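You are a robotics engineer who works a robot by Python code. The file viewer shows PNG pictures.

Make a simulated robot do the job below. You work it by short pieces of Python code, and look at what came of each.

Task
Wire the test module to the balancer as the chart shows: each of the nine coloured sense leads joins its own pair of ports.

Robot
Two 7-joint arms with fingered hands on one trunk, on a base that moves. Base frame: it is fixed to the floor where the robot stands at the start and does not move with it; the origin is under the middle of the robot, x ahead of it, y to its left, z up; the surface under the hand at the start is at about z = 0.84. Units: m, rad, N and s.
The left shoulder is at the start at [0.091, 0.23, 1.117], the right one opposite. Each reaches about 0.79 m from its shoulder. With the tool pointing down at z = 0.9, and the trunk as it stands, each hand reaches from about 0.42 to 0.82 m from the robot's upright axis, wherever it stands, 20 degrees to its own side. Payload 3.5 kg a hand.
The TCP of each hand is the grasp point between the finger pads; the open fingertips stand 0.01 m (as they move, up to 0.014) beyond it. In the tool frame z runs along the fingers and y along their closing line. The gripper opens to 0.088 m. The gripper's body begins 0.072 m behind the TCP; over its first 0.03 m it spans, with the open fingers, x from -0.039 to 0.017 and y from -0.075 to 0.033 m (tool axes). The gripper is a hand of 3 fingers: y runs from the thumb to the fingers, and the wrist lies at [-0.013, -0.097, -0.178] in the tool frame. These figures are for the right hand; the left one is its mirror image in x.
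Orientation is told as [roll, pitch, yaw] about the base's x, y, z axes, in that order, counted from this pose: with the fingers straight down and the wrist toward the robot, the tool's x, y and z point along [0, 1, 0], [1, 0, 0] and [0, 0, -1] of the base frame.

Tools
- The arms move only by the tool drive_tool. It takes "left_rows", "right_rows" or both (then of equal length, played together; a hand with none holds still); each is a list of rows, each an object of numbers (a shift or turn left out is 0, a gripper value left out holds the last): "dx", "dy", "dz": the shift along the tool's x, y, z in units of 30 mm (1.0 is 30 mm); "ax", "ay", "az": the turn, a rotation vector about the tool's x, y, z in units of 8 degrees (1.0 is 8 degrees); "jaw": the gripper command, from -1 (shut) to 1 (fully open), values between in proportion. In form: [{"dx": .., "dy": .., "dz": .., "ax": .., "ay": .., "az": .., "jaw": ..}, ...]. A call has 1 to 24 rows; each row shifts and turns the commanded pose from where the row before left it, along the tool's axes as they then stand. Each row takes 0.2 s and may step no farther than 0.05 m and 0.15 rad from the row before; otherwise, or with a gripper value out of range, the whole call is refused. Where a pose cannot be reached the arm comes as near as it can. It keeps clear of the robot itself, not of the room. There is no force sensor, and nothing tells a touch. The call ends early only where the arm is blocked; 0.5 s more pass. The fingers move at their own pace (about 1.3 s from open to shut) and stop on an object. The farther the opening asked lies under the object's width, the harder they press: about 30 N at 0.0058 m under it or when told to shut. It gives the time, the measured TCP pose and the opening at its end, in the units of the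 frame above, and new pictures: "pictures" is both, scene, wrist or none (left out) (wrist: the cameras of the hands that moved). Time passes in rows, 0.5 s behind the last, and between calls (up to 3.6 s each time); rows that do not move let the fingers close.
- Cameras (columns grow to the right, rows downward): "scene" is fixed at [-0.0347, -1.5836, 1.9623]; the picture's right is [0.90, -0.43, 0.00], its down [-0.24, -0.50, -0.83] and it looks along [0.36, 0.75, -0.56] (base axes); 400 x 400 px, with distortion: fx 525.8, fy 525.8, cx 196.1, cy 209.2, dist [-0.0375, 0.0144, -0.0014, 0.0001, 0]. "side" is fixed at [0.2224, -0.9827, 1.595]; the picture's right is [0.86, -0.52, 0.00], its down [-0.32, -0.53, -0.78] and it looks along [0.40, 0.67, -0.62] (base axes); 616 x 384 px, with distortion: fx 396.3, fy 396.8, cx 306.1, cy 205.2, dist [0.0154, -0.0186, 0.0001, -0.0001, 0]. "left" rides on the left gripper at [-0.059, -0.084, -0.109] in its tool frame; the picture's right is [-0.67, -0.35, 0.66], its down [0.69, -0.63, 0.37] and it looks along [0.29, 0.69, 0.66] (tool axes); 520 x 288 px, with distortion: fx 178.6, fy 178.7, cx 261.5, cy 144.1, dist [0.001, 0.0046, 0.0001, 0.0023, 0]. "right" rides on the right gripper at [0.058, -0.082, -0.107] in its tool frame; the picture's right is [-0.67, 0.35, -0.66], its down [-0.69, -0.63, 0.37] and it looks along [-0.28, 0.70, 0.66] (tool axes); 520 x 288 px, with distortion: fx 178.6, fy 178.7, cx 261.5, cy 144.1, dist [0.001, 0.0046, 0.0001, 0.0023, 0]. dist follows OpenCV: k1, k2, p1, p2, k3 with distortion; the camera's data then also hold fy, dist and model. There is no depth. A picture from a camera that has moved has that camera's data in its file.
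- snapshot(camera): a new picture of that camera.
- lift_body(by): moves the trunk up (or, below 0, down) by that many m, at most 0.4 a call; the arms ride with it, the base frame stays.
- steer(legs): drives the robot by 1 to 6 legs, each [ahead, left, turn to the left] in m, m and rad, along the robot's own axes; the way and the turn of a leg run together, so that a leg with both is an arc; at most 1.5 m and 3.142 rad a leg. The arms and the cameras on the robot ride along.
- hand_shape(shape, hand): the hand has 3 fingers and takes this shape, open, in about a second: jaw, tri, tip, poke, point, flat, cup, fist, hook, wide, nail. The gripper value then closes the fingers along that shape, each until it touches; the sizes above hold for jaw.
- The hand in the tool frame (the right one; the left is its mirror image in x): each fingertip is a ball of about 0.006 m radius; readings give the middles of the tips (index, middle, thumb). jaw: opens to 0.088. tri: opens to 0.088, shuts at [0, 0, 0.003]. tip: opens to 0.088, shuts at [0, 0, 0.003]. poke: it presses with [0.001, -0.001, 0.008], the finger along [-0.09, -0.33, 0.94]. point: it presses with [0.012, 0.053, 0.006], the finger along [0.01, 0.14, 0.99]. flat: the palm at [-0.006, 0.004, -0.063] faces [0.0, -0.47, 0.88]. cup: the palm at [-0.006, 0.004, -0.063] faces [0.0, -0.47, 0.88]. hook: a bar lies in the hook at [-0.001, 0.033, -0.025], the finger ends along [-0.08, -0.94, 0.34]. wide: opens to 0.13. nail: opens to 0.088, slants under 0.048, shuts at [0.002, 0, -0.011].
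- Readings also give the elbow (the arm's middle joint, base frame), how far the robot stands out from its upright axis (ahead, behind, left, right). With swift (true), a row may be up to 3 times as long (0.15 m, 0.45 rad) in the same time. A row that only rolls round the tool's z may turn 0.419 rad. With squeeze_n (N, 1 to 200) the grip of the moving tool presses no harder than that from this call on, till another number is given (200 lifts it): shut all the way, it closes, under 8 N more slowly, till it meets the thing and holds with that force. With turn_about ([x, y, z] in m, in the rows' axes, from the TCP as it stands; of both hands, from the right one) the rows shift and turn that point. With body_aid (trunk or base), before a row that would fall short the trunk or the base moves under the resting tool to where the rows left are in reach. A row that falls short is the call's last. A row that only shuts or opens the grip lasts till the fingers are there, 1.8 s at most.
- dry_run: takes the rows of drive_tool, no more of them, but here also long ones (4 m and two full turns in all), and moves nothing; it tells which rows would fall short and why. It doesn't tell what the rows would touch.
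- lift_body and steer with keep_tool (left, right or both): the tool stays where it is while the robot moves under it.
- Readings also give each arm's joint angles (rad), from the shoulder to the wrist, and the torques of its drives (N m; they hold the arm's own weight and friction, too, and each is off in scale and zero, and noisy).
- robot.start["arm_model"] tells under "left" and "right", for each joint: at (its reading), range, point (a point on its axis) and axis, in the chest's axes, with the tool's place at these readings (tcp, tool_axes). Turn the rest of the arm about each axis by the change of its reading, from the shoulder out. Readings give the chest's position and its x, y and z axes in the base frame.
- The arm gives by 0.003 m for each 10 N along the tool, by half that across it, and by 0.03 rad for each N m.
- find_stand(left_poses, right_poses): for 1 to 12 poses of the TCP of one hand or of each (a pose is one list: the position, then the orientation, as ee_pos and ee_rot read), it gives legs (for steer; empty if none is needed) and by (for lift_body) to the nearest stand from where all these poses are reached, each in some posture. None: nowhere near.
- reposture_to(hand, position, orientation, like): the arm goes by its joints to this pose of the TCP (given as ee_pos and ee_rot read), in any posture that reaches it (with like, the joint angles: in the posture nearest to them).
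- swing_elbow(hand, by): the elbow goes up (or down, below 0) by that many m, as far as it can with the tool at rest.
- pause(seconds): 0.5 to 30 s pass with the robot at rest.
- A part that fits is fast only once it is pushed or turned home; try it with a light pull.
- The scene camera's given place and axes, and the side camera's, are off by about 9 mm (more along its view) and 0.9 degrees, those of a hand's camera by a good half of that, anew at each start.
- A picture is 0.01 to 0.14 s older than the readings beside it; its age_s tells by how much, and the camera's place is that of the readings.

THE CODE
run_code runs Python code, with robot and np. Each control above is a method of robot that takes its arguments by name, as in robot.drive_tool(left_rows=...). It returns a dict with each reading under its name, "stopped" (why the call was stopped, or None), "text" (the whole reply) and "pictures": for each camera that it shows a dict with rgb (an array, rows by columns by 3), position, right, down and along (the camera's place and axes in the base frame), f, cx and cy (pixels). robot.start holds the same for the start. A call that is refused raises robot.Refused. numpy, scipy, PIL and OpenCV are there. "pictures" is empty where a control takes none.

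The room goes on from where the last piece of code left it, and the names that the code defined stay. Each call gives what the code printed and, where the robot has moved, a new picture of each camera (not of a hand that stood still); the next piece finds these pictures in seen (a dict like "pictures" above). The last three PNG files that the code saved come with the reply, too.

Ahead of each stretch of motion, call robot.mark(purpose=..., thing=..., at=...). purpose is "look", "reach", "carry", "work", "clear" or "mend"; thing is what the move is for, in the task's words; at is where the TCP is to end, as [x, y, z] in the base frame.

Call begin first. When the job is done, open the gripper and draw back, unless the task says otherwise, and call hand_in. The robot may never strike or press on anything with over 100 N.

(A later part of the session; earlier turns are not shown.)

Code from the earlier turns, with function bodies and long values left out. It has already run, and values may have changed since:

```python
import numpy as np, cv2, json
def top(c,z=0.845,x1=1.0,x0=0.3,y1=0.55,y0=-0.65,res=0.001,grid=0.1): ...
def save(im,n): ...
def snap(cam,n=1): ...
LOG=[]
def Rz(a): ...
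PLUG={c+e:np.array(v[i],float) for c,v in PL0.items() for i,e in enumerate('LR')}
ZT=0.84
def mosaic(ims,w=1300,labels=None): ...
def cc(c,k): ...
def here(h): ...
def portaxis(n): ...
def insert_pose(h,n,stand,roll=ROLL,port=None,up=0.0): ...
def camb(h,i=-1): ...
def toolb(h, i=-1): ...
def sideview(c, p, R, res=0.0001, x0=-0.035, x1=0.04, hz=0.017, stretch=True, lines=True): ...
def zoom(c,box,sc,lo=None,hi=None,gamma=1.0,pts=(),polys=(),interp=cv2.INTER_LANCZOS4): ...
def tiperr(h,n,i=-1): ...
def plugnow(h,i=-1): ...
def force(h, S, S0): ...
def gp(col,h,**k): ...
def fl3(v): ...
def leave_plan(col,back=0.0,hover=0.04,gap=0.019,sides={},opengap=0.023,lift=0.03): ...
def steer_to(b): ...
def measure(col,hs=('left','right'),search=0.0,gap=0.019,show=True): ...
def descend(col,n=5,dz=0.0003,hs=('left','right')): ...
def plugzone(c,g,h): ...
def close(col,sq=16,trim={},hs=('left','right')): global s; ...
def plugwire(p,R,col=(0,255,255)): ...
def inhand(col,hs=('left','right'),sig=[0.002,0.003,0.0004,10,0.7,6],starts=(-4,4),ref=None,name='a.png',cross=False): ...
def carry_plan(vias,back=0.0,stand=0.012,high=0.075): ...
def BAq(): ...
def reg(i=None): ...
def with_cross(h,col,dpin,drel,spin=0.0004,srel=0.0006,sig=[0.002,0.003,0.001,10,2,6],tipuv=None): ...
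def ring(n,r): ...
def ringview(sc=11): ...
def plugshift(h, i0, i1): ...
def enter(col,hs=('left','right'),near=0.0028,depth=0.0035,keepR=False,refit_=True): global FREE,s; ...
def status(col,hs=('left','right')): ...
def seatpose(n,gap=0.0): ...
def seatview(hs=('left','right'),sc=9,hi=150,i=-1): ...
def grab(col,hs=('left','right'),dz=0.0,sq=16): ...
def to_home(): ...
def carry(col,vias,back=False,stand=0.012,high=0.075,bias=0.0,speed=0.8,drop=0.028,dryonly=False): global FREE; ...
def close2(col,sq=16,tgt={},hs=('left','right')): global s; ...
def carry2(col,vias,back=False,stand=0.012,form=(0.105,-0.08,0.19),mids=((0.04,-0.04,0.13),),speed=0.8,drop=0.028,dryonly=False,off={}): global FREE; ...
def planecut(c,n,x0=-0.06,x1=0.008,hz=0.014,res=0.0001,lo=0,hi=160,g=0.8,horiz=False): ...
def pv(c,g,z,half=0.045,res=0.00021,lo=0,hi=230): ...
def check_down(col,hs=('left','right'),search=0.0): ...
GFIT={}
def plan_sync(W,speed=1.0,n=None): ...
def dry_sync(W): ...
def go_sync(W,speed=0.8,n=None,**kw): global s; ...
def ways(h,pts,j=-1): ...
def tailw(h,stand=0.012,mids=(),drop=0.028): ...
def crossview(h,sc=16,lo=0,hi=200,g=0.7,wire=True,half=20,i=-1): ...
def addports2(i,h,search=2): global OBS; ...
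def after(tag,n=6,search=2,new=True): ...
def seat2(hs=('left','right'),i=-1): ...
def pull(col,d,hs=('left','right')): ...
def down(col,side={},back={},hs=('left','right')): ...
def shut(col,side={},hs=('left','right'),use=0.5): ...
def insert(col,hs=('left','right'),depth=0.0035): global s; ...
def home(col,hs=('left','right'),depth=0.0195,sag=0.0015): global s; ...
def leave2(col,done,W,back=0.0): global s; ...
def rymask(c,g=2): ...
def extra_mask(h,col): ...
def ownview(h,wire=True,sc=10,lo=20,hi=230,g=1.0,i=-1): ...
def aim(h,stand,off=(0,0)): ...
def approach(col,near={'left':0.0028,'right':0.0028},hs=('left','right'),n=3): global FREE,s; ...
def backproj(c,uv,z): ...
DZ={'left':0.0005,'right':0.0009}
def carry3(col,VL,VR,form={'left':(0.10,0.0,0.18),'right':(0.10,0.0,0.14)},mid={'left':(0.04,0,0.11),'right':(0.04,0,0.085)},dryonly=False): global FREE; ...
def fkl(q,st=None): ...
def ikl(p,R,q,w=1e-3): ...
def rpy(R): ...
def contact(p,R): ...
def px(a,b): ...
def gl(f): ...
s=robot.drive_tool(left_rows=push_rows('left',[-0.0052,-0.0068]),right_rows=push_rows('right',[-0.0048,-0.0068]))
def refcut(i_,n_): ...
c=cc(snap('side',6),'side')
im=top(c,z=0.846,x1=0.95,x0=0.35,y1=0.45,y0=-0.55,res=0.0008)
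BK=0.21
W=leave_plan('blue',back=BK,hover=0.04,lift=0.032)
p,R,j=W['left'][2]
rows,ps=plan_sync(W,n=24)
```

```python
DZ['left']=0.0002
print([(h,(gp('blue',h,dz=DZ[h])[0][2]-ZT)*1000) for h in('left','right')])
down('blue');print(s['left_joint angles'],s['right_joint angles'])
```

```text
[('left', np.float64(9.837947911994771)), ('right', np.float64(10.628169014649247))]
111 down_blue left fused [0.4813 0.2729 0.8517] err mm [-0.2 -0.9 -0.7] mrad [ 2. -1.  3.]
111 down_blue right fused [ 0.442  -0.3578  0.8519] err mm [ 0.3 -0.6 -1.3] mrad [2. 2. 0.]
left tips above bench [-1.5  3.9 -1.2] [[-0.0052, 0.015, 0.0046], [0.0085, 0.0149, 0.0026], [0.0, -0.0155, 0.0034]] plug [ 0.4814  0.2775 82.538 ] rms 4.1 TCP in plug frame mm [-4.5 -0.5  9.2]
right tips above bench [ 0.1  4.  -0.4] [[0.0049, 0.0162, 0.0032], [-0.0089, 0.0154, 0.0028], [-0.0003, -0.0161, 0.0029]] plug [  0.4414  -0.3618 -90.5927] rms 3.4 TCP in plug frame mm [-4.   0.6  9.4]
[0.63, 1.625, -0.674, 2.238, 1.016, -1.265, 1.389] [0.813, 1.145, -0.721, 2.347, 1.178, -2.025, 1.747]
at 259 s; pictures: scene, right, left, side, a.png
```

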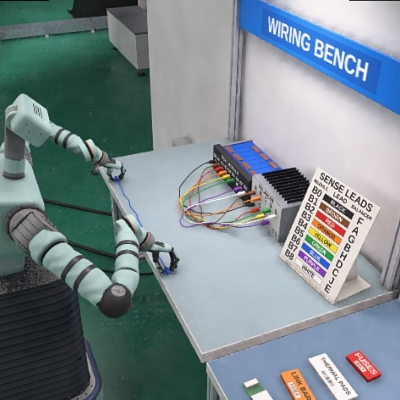

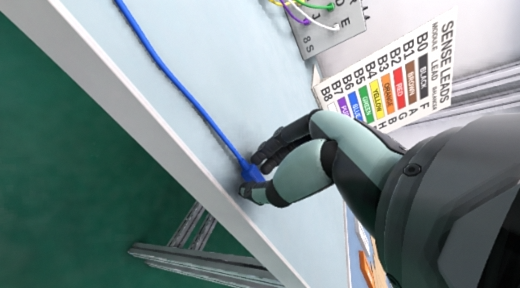

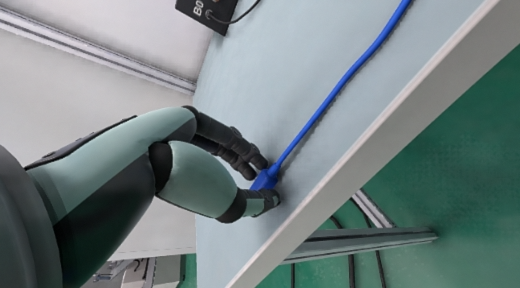

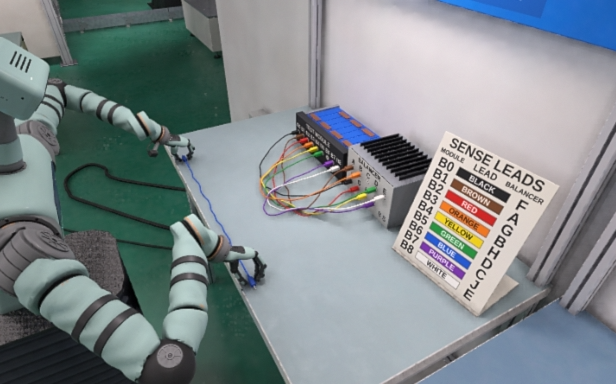

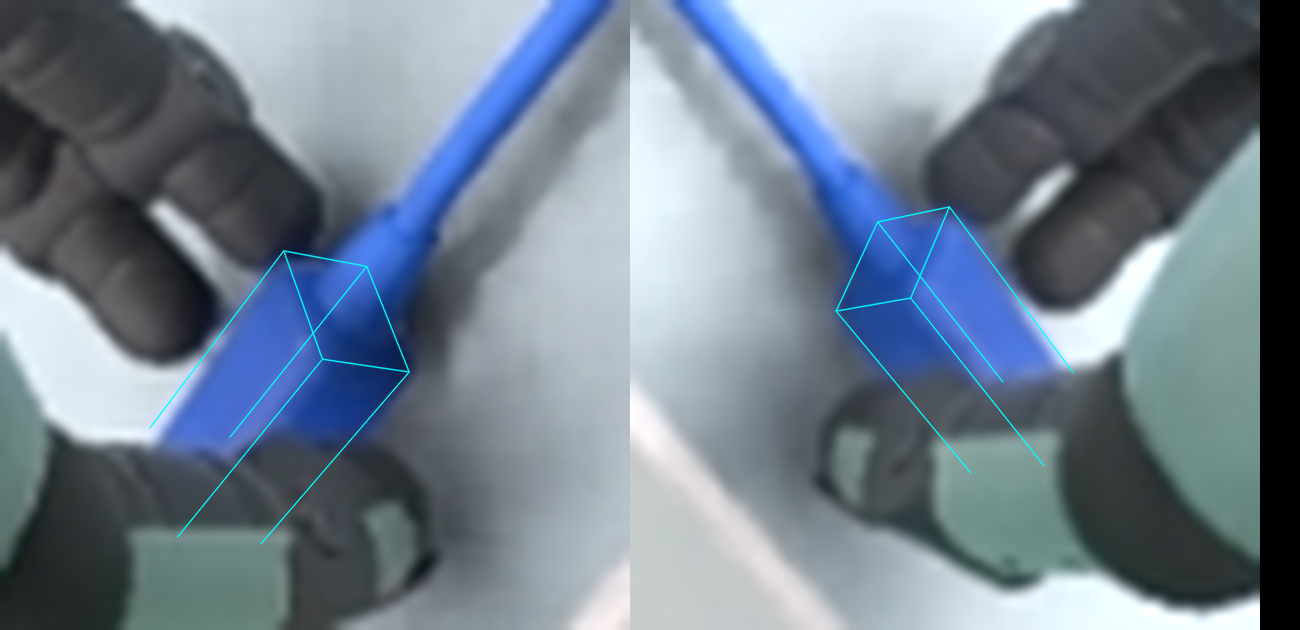

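```python
prev=None
for i_,L_ in enumerate(LOG):
    t_=L_['tag'];S_=L_['s']
    if t_.startswith(('down','shut')) and i_>15:
        print(i_,t_.ljust(14),' | '.join('%s z %.1f tips y %s z %s'%(h[0],(L_['tool'][h][0][2]-ZT)*1000,(np.array(S_[h+'_fingertips'])[:,1]*1000).round(1),(np.array(S_[h+'_fingertips'])[:,2]*1000).round(1)) for h in L_['tool']))
for h in('left','right'): print(h,force(h,s,LOG[-2]['s']).round(1))
```

```text
17 down_black     l z 10.5 tips y [ 16.9  16.4 -16.2] z [4.1 3.4 1.5] | r z 10.5 tips y [ 15.5  15.4 -16.3] z [3.1 2.3 1.4]
18 shut_black     l z 10.8 tips y [  5.8   7.3 -14.7] z [4.1 3.6 2.4] | r z 8.9 tips y [10.1 10.  -9.4] z [2.2 3.2 1.6]
21 down2_black    l z 9.8 tips y [ 15.8  15.  -16.6] z [4.5 3.4 3.5] | r z 25.6 tips y [ 10.1  10.1 -11.1] z [2.2 2.6 2.1]
22 shut_black     l z 9.9 tips y [  9.2  10.  -10.3] z [4.5 3.4 3. ] | r z 25.5 tips y [ 10.1  10.1 -11.1] z [2.2 2.6 2.1]
33 down_yellow    l z 9.8 tips y [ 16.8  16.4 -17.8] z [2.7 3.5 1.7] | r z 10.3 tips y [ 16.6  16.1 -17.9] z [3.8 4.6 2.3]
34 shut_yellow    l z 9.7 tips y [ 10.3   9.6 -10.3] z [2.9 3.  1.6] | r z 9.9 tips y [  8.7  10.2 -11.2] z [3.9 3.4 3.6]
42 down_purple    l z 10.2 tips y [ 15.5  15.7 -18.7] z [2.7 3.2 1.8] | r z 10.1 tips y [ 17.1  17.4 -17.9] z [4.2 3.8 2.2]
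43 shut_purple    l z 9.9 tips y [ 11.5  10.1 -11.8] z [3.4 3.3 1.7] | r z 10.0 tips y [ 15.8   8.2 -16. ] z [3.8 3.9 1.7]
45 shut_purple    l z 9.8 tips y [ 9.2  9.8 -9.3] z [3.  3.2 0.6] | r z 11.1 tips y [  9.1   8.5 -12. ] z [3.3 2.8 2.4]
55 down_green     l z 10.2 tips y [ 15.   15.2 -15.8] z [3.7 2.5 1.4] | r z 11.6 tips y [ 15.   15.1 -19. ] z [3.  3.3 3.2]
56 down2_green    l z 10.2 tips y [ 15.   15.2 -15.8] z [3.7 2.5 1.4] | r z 11.5 tips y [ 14.4  15.1 -15.1] z [4.6 3.3 1.7]
57 down3_green    l z 10.0 tips y [ 15.   15.2 -15.8] z [3.7 2.5 1.4] | r z 10.1 tips y [ 14.4  15.1 -15.1] z [4.6 3.3 1.7]
58 shut_green     l z 10.5 tips y [10.8 10.7 -9.3] z [3.8 1.4 1.2] | r z 10.9 tips y [  7.6   9.3 -11.4] z [2.5 3.3 3.6]
66 down_white     l z 9.9 tips y [ 14.9  15.1 -17. ] z [3.3 3.  3.1] | r z 10.9 tips y [ 15.2  16.1 -17.1] z [4.4 3.1 3.2]
67 shut_white     l z 9.9 tips y [  8.2   9.9 -11.4] z [4.1 2.9 1. ] | r z 10.4 tips y [  9.2  10.2 -10.9] z [2.6 3.1 3.2]
77 down_brown     l z 9.6 tips y [ 15.4  15.8 -15.3] z [3.9 3.4 3.2] | r z 12.3 tips y [ 16.2  14.4 -15.1] z [3.2 2.8 2.9]
78 shut_brown     l z 12.1 tips y [  9.    9.2 -11.3] z [3.5 4.  3.3] | r z 11.3 tips y [10.9 11.1 -8.8] z [3.1 3.4 2.5]
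84 down_relief    l z 11.1 tips y [ 12.9  13.5 -13.7] z [4.2 2.6 2.6] | r z 96.4 tips y [ 16.9  17.3 -18.1] z [2.7 3.2 1.3]
86 down2_brown    l z 10.2 tips y [ 16.   16.1 -15.7] z [3.5 4.  2.7] | r z 96.5 tips y [ 16.9  17.3 -18.1] z [2.7 3.2 1.3]
87 shut_brown     l z 9.9 tips y [  7.9   9.8 -10.1] z [3.8 3.7 3.2] | r z 96.4 tips y [ 16.9  17.3 -18.1] z [2.7 3.2 1.3]
95 down_orange    l z 9.9 tips y [ 15.8  15.2 -16.9] z [3.  3.  3.2] | r z 10.8 tips y [ 15.3  16.3 -16.4] z [3.1 3.3 2.1]
96 shut_orange    l z 11.1 tips y [ 11.1  10.1 -11.3] z [3.6 3.7 1.9] | r z 10.9 tips y [  9.6   9.5 -10.6] z [3.  3.6 1.9]
101 down_orange2   l z 12.0 tips y [ 16.1  16.4 -16.8] z [3.5 3.2 2.7] | r z 96.6 tips y [  9.6   8.6 -11.6] z [3.  3.4 2.5]
102 shut_orange2   l z 9.8 tips y [  8.    9.  -12.5] z [4.  3.1 3.1] | r z 96.5 tips y [  9.6   8.6 -11.6] z [3.  3.4 2.5]
111 down_blue      l z 9.2 tips y [ 15.   14.9 -15.5] z [4.6 2.6 3.4] | r z 9.4 tips y [ 16.2  15.4 -16.1] z [3.2 2.8 2.9]
left [-0.9 -0.2  0.9]
right [-0.8  0.2 -0.2]
at 259 s; pictures: none, as the robot has not moved
```

```python
for h in('left','right'):
    n_='blue'+('L' if h=='left' else 'R');PLUG[n_]=PLUG[n_]*0.5+GFIT[h]*0.5
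pl_,Rl_=LOG[-1]['tool']['left'];pr_,Rr_=LOG[-1]['tool']['right']
close2('blue',tgt={'left':(pl_,Rl_),'right':(pr_+[0,0.0004,0.0011],Rr_)})
print([(h,(LOG[-1]['tool'][h][0][2]-ZT)*1000) for h in('left','right')])
```

```text
112 shut_blue left fused [0.4812 0.2729 0.8519] err mm [-0.1 -0.1  0.2] mrad [ 1. -1. -0.]
112 shut_blue right fused [ 0.4422 -0.3566  0.8519] err mm [ 0.2  0.8 -1.1] mrad [-1. -1. -0.]
left gap 0.0058 [[-0.0076, 0.0073, 0.0048], [0.0088, 0.0114, 0.0034], [-0.0003, -0.011, 0.0031]]
left x [-1.22  0.65 -0.2  -1.35 -0.18 -4.17 -0.16] tipsd [0.45 0.65 0.36] rms 3.7 in tool [ 2.9 -1.9  4.8] [0.959 0.103 0.263] tip [29.2  0.9 12. ]
right gap 0.0083 [[0.005, 0.0097, 0.0036], [-0.009, 0.0098, 0.0028], [0.0001, -0.0092, 0.002]]
right x [-0.26 -1.12 -0.13  2.62  0.02 -0.79 -0.1 ] tipsd [0.5  0.9  0.37] rms 3.3 in tool [-4.  -1.3  5. ] [-0.966  0.004  0.259] tip [-30.4  -1.2  12.1]
[('left', np.float64(9.37510820694676)), ('right', np.float64(9.358716111886434))]
at 261 s; pictures: scene, right, left, side, a.png
```

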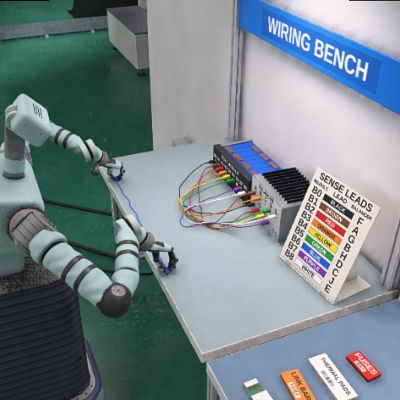

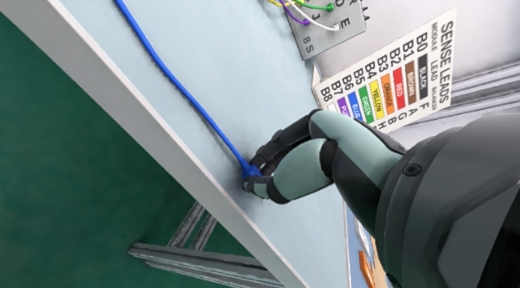

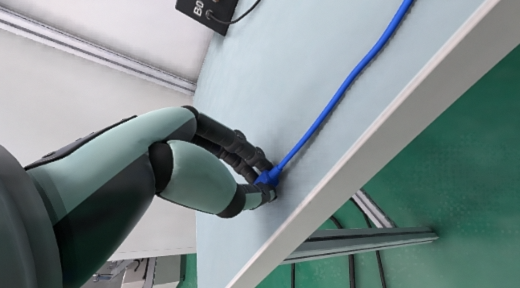

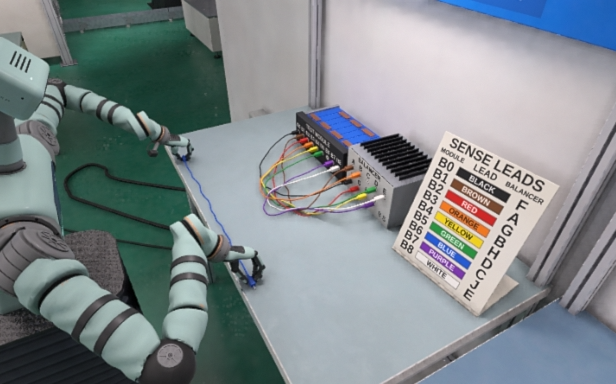

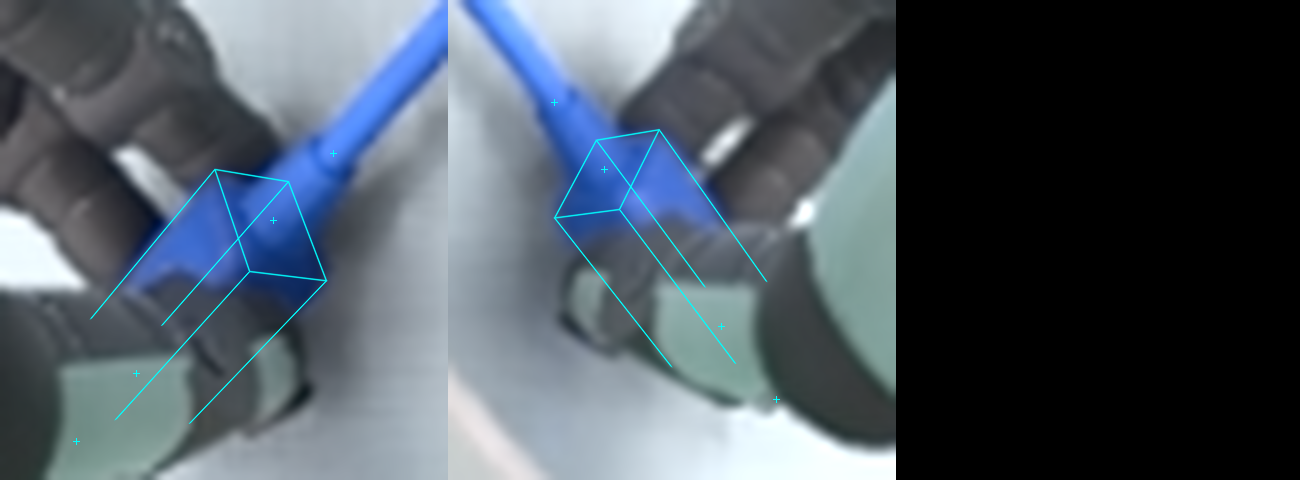

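```python
PORT={'left':'B6','right':'C'}
save(mosaic([ownview(h,w_,lo=0,hi=170,g=0.7) for h in('left','right') for w_ in(True,False)]),'a.png')
pl_=here('left')[0];pr_=here('right')[0];print(pl_,pr_,to_home())
VL=[(pl_[0],pl_[1]-0.001,0.875,86),(pl_[0]+0.012,0.205,0.96,72),(0.525,0.07,1.04,38)]
VR=[(pr_[0],pr_[1]+0.001,0.875,-92),(0.465,-0.33,0.955,-76),(0.51,-0.28,1.035,-42)]
FORM={'left':(0.08,0.0,0.175),'right':(0.08,0.0,0.135)}
carry3('blue',VL,VR,form=FORM,dryonly=True)
a_,l_,hd_=to_home();d_=Rz(np.degrees(hd_))@[a_,l_,0];W={}
for h,V in(('left',VL),('right',VR)):
    pf,Rf=insert_pose(h,PORT[h],0.012);f_=FORM[h];ax=portaxis(PORT[h])
    W[h]=ways(h,V)+[(pf-ax*f_[0]+[0,f_[1],f_[2]]-d_,Rf,-1),(pf-d_+[0,0,0.03],Rf,-1),(pf-d_,Rf,-1),(pf-d_+ax*0.033,Rf,-1)]
rows,ps=plan_sync(W,n=24);r_=robot.dry_run(**rows);print(r_.keys());print(r_['text'])
q_=np.array(s['left_joint angles']);rows,ps=plan_sync(W,n=60)
for k_ in range(0,61):
    q_=ikl(ps['left'][0][k_],ps['left'][1][k_],q_)
    if k_%5==0: print(k_,ps['left'][0][k_].round(3),q_.round(2))
```

```text
[0.4812 0.2729 0.8519] [ 0.4422 -0.3566  0.8519] (np.float64(0.20948440730490936), np.float64(0.0014082244532878485), np.float64(-0.0492193270831625))
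{'left': array([ 0.551, -0.024,  1.067]), 'right': array([ 0.536, -0.244,  1.073])} 0.20948440730490936 0.0014082244532878485
every row is in reach
separation [0.631 0.631 0.63  0.627 0.618 0.599 0.574 0.547 0.52  0.491 0.462 0.435 0.408 0.383 0.359 0.338 0.317 0.297 0.279 0.261 0.247 0.237 0.229 0.224 0.221]
dict_keys(['stopped', 'text', 'every row is in reach', 'left fingertips at the last pose, as now bent (base frame)', 'right fingertips at the last pose, as now bent (base frame)', 'pictures'])
every row is in reach
left fingertips at the last pose, as now bent (base frame): [[0.655, -0.038, 0.888], [0.672, -0.04, 0.892], [0.662, -0.018, 0.89]]
right fingertips at the last pose, as now bent (base frame): [[0.644, -0.245, 0.937], [0.657, -0.247, 0.941], [0.646, -0.266, 0.938]]
0 [0.481 0.273 0.852] [ 0.64  1.61 -0.68  2.23  1.02 -1.28  1.38]
5 [0.481 0.272 0.874] [ 0.68  1.65 -0.66  2.24  1.1  -1.29  1.37]
10 [0.484 0.252 0.916] [ 0.78  1.67 -0.61  2.27  1.26 -1.34  1.29]
15 [0.494 0.2   0.965] [ 0.96  1.58 -0.59  2.26  1.46 -1.44  1.11]
20 [0.508 0.139 1.006] [ 1.16  1.42 -0.6   2.18  1.64 -1.52  0.91]
25 [0.521 0.084 1.034] [ 1.3   1.26 -0.61  2.06  1.76 -1.55  0.69]
30 [0.531 0.041 1.05 ] [ 1.36  1.12 -0.61  1.93  1.87 -1.56  0.43]
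35 [0.537 0.005 1.06 ] [ 1.42  0.99 -0.6   1.79  2.   -1.59  0.18]
40 [ 0.562 -0.025  1.059] [ 1.47  0.84 -0.6   1.57  2.09 -1.65 -0.08]
45 [ 0.606 -0.027  0.996] [ 1.39  0.74 -0.6   1.4   1.97 -1.58 -0.28]
50 [ 0.63  -0.028  0.928] [ 1.3   0.65 -0.6   1.27  1.87 -1.49 -0.46]
55 [ 0.641 -0.028  0.892] [ 1.27  0.6  -0.6   1.18  1.83 -1.43 -0.56]
60 [ 0.663 -0.03   0.892] [ 1.33  0.55 -0.59  1.01  1.84 -1.44 -0.66]
at 261 s; pictures: scene, side, a.png
```

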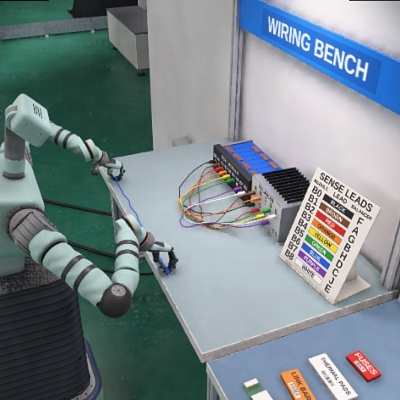

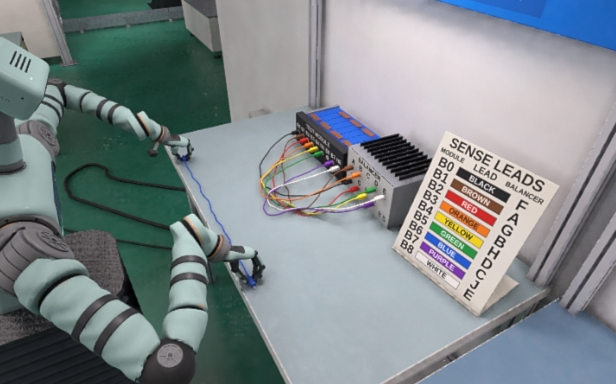

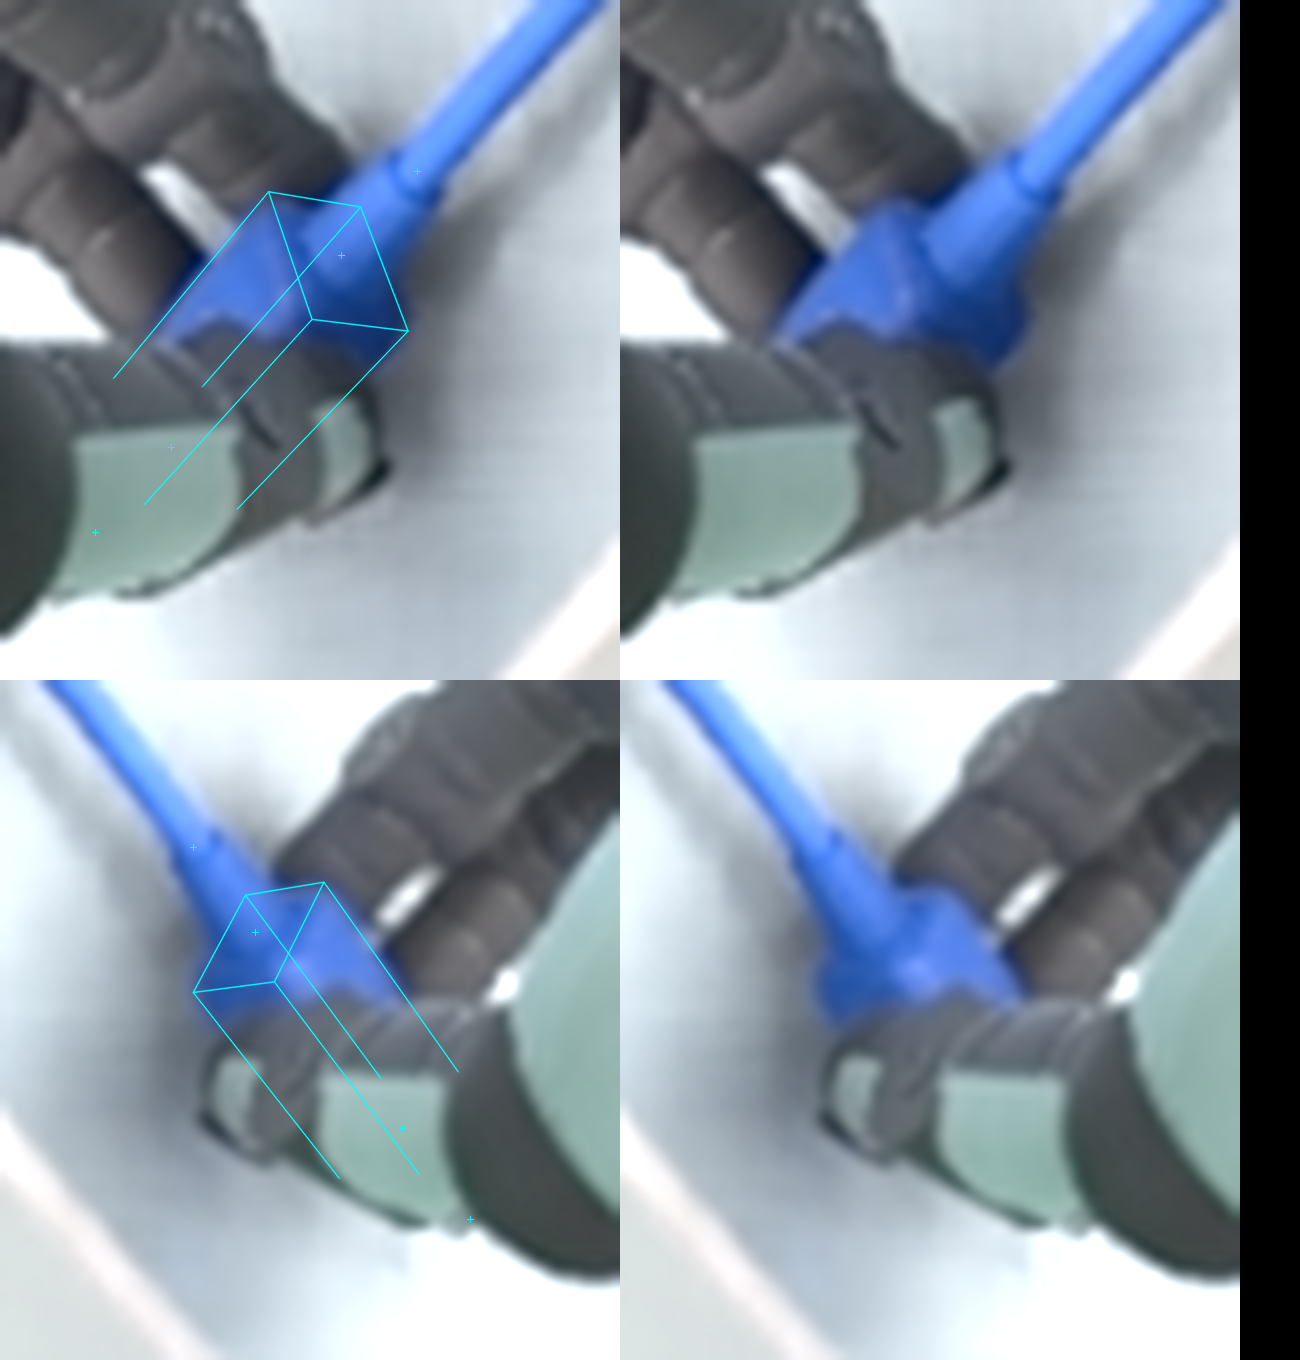

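```python
ok=carry3('blue',VL,VR,form=FORM,mid={'left':(0.035,0,0.105),'right':(0.035,0,0.08)})
print(ok,s['left_joint angles'],s['right_joint angles'])
if ok:
    inhand('blue',cross=True,sig=[0.002,0.003,0.001,10,3,6])
    for h in PORT: tiperr(h,PORT[h])
```

```text
{'left': array([ 0.551, -0.024,  1.067]), 'right': array([ 0.536, -0.244,  1.073])} 0.20948440730490936 0.0014082244532878485
every row is in reach
separation [0.631 0.631 0.63  0.627 0.618 0.599 0.574 0.547 0.52  0.491 0.462 0.435 0.408 0.383 0.359 0.338 0.317 0.297 0.279 0.261 0.247 0.237 0.229 0.224 0.221]
rows 20 stopped None
base [ 0.1959 -0.0898 -0.053 ] stopped None
113 fwd_blue left fused [ 0.7599 -0.0342  1.0685] err mm [-3.3  0.5  1.4] mrad [-2.  3. -1.]
113 fwd_blue right fused [ 0.7448 -0.2547  1.0756] err mm [-3.3  0.5  2.3] mrad [-1. -5.  0.]
every row is in reach
separation [0.221 0.221 0.221 0.222 0.222 0.222 0.222 0.223 0.223 0.224 0.224 0.224 0.225 0.225 0.226 0.226 0.227 0.227 0.228 0.228 0.229 0.229 0.229 0.23  0.23 ]
rows 9 stopped None
chest [0.2313, -0.0926, 1.0939]
114 pre_blue left fused [ 0.8391 -0.0365  0.8925] err mm [-0.7  0.2  0.4] mrad [-2.  2. -5.]
114 pre_blue right fused [ 0.824  -0.2621  0.9395] err mm [-0.8 -0.7  1.2] mrad [ 0. -1. -1.]
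ports left 
ports right C(-0.4,-1.1)
left B6 tip along/left/up mm [-12.68   0.01   0.3 ] axis yaw/pitch deg [-0.3 -0.1]
right C tip along/left/up mm [-12.    -1.42   1.46] axis yaw/pitch deg [-0.1  0.1]
True [1.234, 0.656, -0.616, 1.299, 1.834, -1.419, -0.506] [1.201, 0.649, -0.34, 1.307, 1.915, -1.752, -0.468]
left gap 0.0052 [[-0.0062, 0.0077, 0.0037], [0.0091, 0.0092, 0.0029], [-0.0019, -0.011, 0.0037]]
left x [-1.38  2.28 -0.21 -6.02  1.5   7.91 -0.14] tipsd [0.88 1.59 1.46] rms 3.1 in tool [ 1.8 -4.3  4.6] [ 0.956 -0.035  0.29 ] tip [28.  -5.3 12.5]
right gap 0.0084 [[0.005, 0.0083, 0.003], [-0.0098, 0.0101, 0.0029], [0.0001, -0.0092, 0.002]]
right x [ 0.08 -0.2   0.04  4.88  1.04  1.41 -0.09] tipsd [0.85 1.39 1.35] rms 3.8 in tool [-4.1 -1.5  5. ] [-0.961  0.029  0.276] tip [-30.4  -0.7  12.5]
left B6 tip along/left/up mm [-14.3    5.99  -0.96] axis yaw/pitch deg [ 7.4 -2.2]
right C tip along/left/up mm [-11.93  -0.91   1.05] axis yaw/pitch deg [ 1.4 -0.8]
at 271 s; pictures: scene, right, left, side, a.png
```

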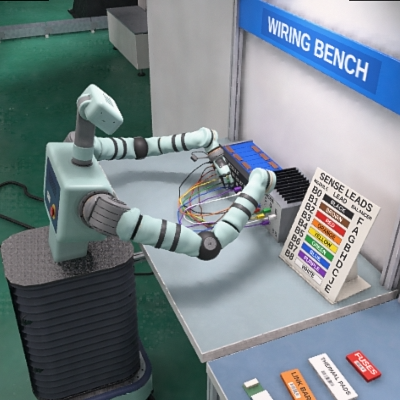

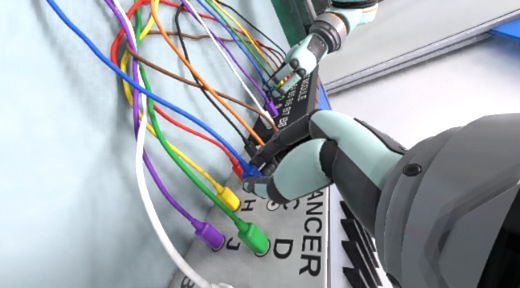

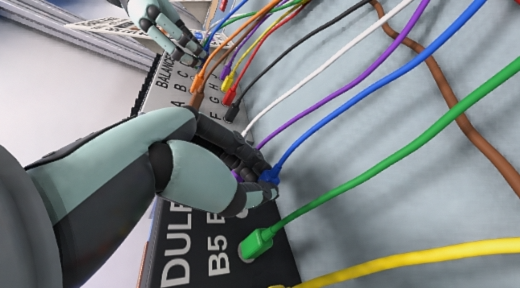

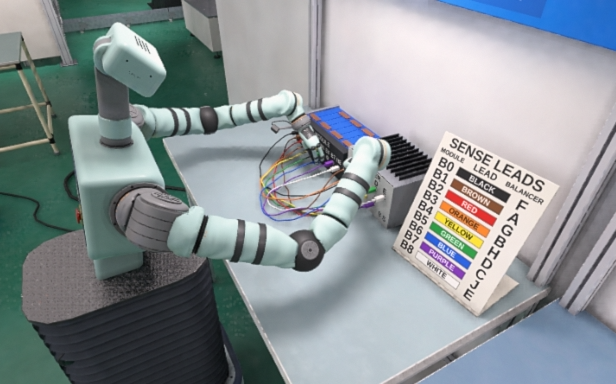

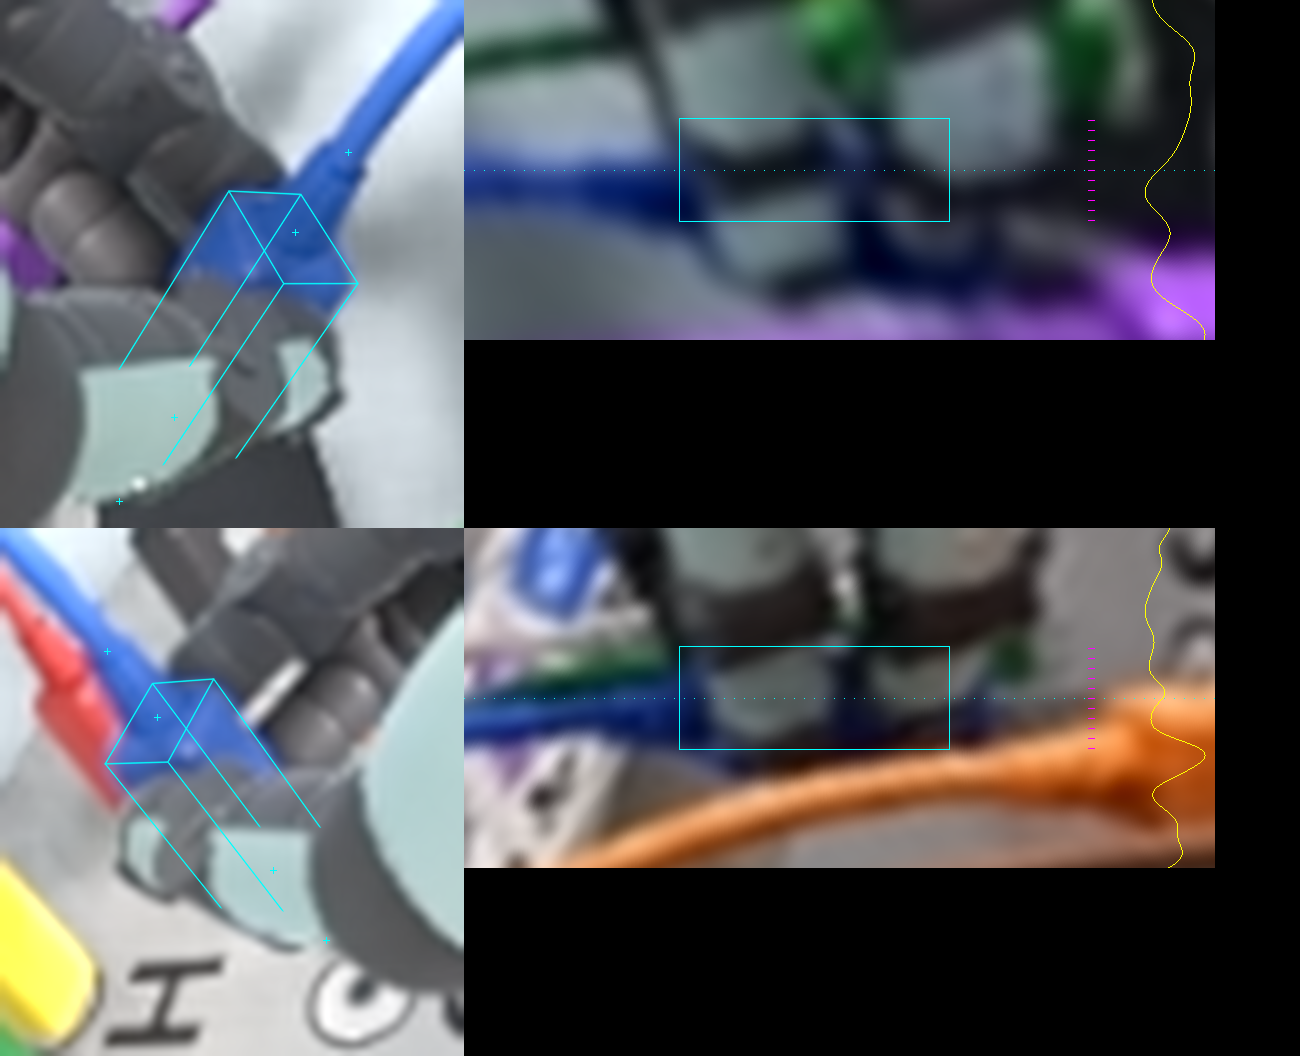

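```python
save(mosaic([crossview(h,sc=14,lo=0,hi=200,g=0.7,wire=w_,half=22) for h in('left','right') for w_ in(True,False)]),'b.png')
with_cross('left','blue',-6.7,-1.8,sig=[0.002,0.003,0.002,10,8,8])
save(mosaic([ownview('left',True,sc=7,lo=0,hi=170,g=0.7,i=i_) for i_ in(112,113,114)]+[ownview('left',False,sc=7,lo=0,hi=170,g=0.7,i=i_) for i_ in(112,113,114)]+[sideview(camb('right'),*plugnow('left'))],w=1400),'a.png')
for i_ in(112,113,114): print(LOG[i_]['s']['left_fingertips'])
```

```text
left x [ 1.49 -2.39 -3.24 -1.34  5.61 -3.56 -0.05] tipsd [0.57 0.88 0.46] rms 3.3 in tool [ 2.4 -1.8  8. ] [0.925 0.034 0.378] tip [27.8 -0.9 18.3]
left B6 tip along/left/up mm [-12.58   1.34  -6.33] axis yaw/pitch deg [ 3.1 -7.3]
[[-0.0076, 0.0073, 0.0048], [0.0088, 0.0114, 0.0034], [-0.0003, -0.011, 0.0031]]
[[-0.0069, 0.0082, 0.005], [0.0091, 0.0092, 0.0029], [-0.0008, -0.0102, 0.0028]]
[[-0.0062, 0.0077, 0.0037], [0.0091, 0.0092, 0.0029], [-0.0019, -0.011, 0.0037]]
at 271 s; pictures: b.png, a.png
```

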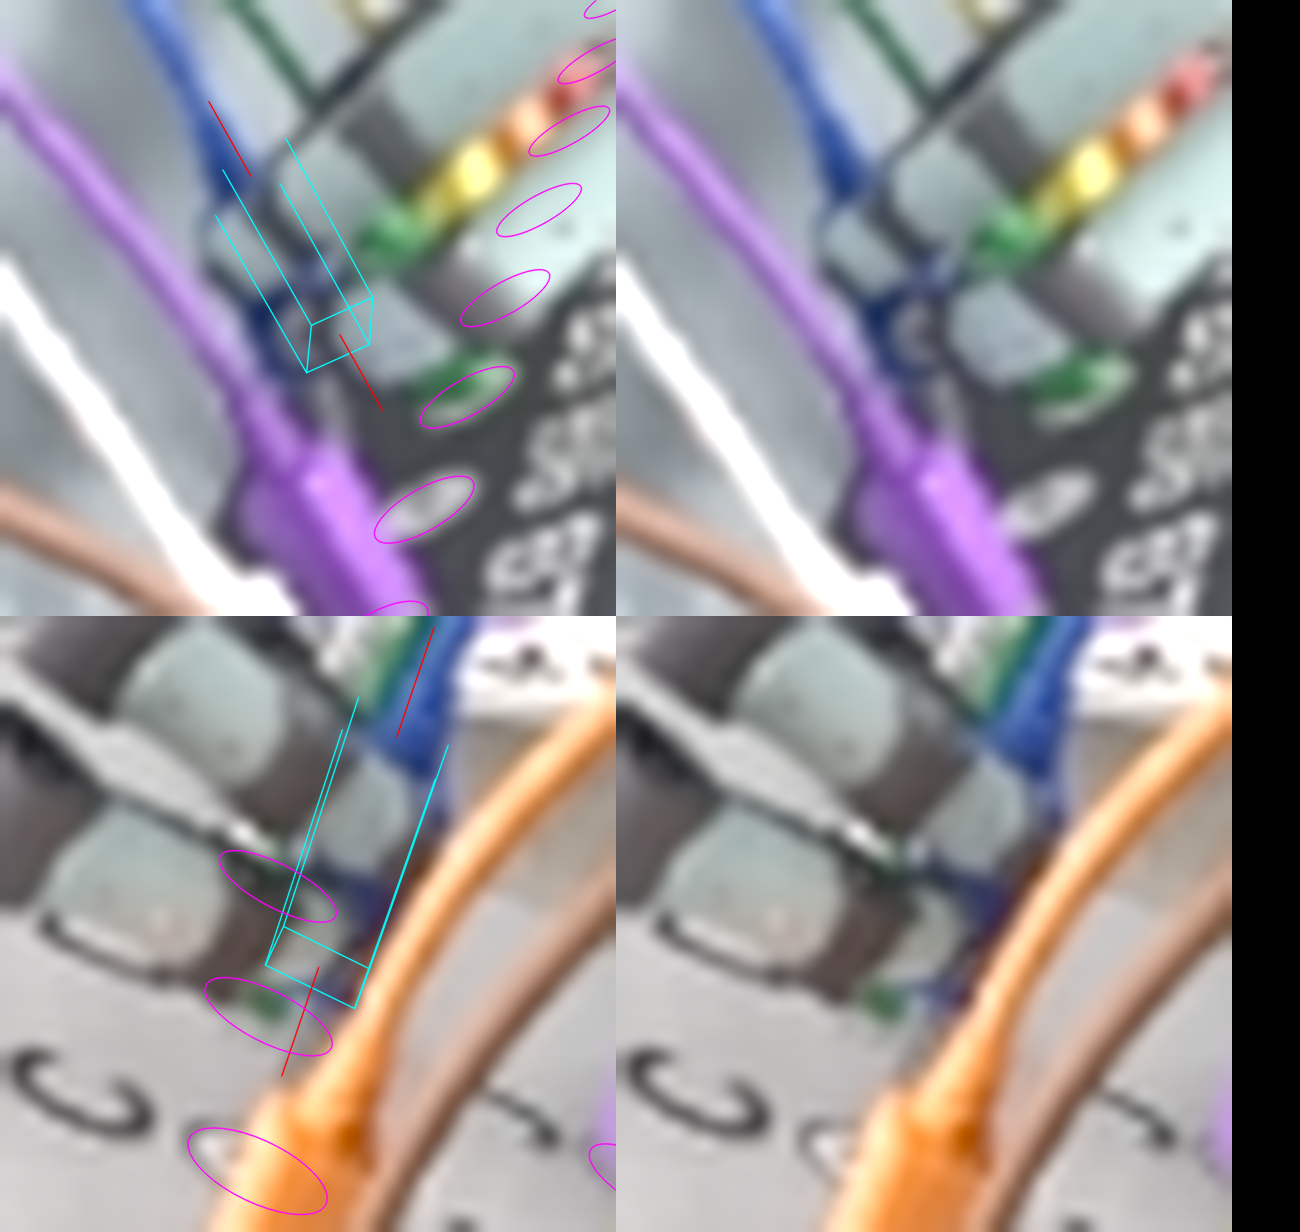

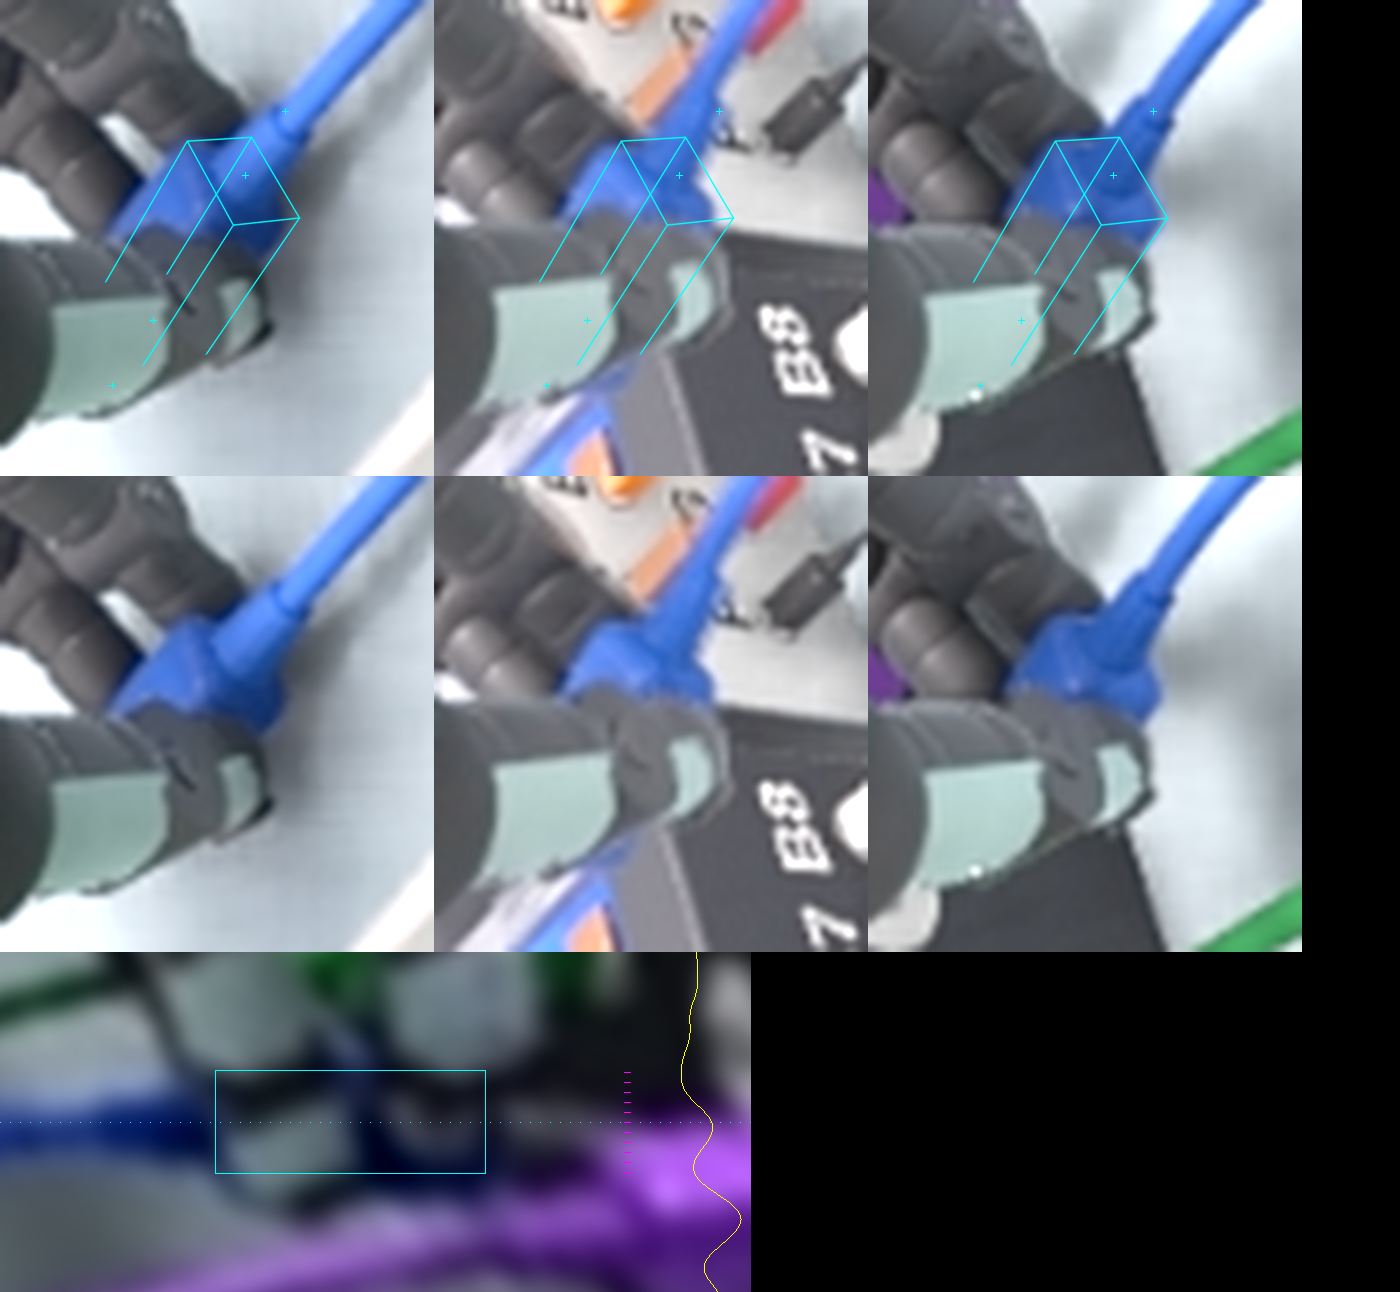

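```python
idx=[37,48,61,69,79,80,81,89,99,104,113,114]
ims=[]
for i_ in idx:
    im=zoom(camb('left',i_),(242,152,294,204),6,0,190,0.7).copy();cv2.putText(im,'%d %s'%(i_,LOG[i_]['tag']),(4,16),0,0.55,(255,255,0),1);ims.append(im)
    print(i_,LOG[i_]['tag'],LOG[i_]['s']['time'],LOG[i_]['s']['left_fingertips'])
save(mosaic(ims,w=1260),'a.png')
ims=[]
for i_ in idx:
    pt,Rt=toolb('left',i_);Rn=Rt@np.array([[0.966,0,0.259],[0,-1,0],[0.259,0,-0.966]])
    im=sideview(camb('right',i_),pt+Rt@[0.003,-0.0015,0.0053],Rn,res=0.00018,hz=0.02).copy();cv2.putText(im,'%d %s'%(i_,LOG[i_]['tag']),(4,16),0,0.55,(255,255,0),1);ims.append(im)
save(mosaic(ims,w=1260),'b.png')
```

```text
37 near_yellow 81.9 [[-0.0036, 0.0092, 0.0022], [0.0105, 0.0102, 0.0032], [0.0014, -0.0106, 0.0019]]
48 near_purple 109.3 [[-0.0041, 0.0088, 0.0016], [0.01, 0.0103, 0.0028], [0.0005, -0.011, 0.0023]]
61 near_green 137.1 [[-0.0044, 0.0108, 0.0038], [0.0087, 0.0107, 0.0014], [0.0015, -0.0089, 0.0018]]
69 near_white 159.5 [[-0.0041, 0.0082, 0.0041], [0.0083, 0.01, 0.0035], [-0.0003, -0.0114, 0.001]]
79 pre_brown 182.3 [[-0.0048, 0.009, 0.0035], [0.0089, 0.0092, 0.0028], [-0.0001, -0.0102, 0.0036]]
80 near_brown 186.9 [[-0.0067, 0.0093, 0.004], [0.0086, 0.0083, 0.004], [-0.0002, -0.0089, 0.002]]
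81 in_brown 191.0 [[-0.0055, 0.01, 0.0045], [0.0086, 0.0083, 0.004], [-0.0008, -0.01, 0.0021]]
89 near_brown 206.1 [[-0.0039, 0.009, 0.0042], [0.0096, 0.0098, 0.0037], [-0.0003, -0.0101, 0.0032]]
99 pre_orange 235.5 [[-0.0076, 0.0094, 0.002], [0.009, 0.0046, 0.0002], [-0.0035, -0.0106, 0.0028]]
104 near_orange 243.9 [[-0.0056, 0.008, 0.004], [0.0091, 0.009, 0.0031], [0.0001, -0.0125, 0.0031]]
113 fwd_blue 267.6 [[-0.0069, 0.0082, 0.005], [0.0091, 0.0092, 0.0029], [-0.0008, -0.0102, 0.0028]]
114 pre_blue 270.5 [[-0.0062, 0.0077, 0.0037], [0.0091, 0.0092, 0.0029], [-0.0019, -0.011, 0.0037]]
at 271 s; pictures: a.png, b.png
```

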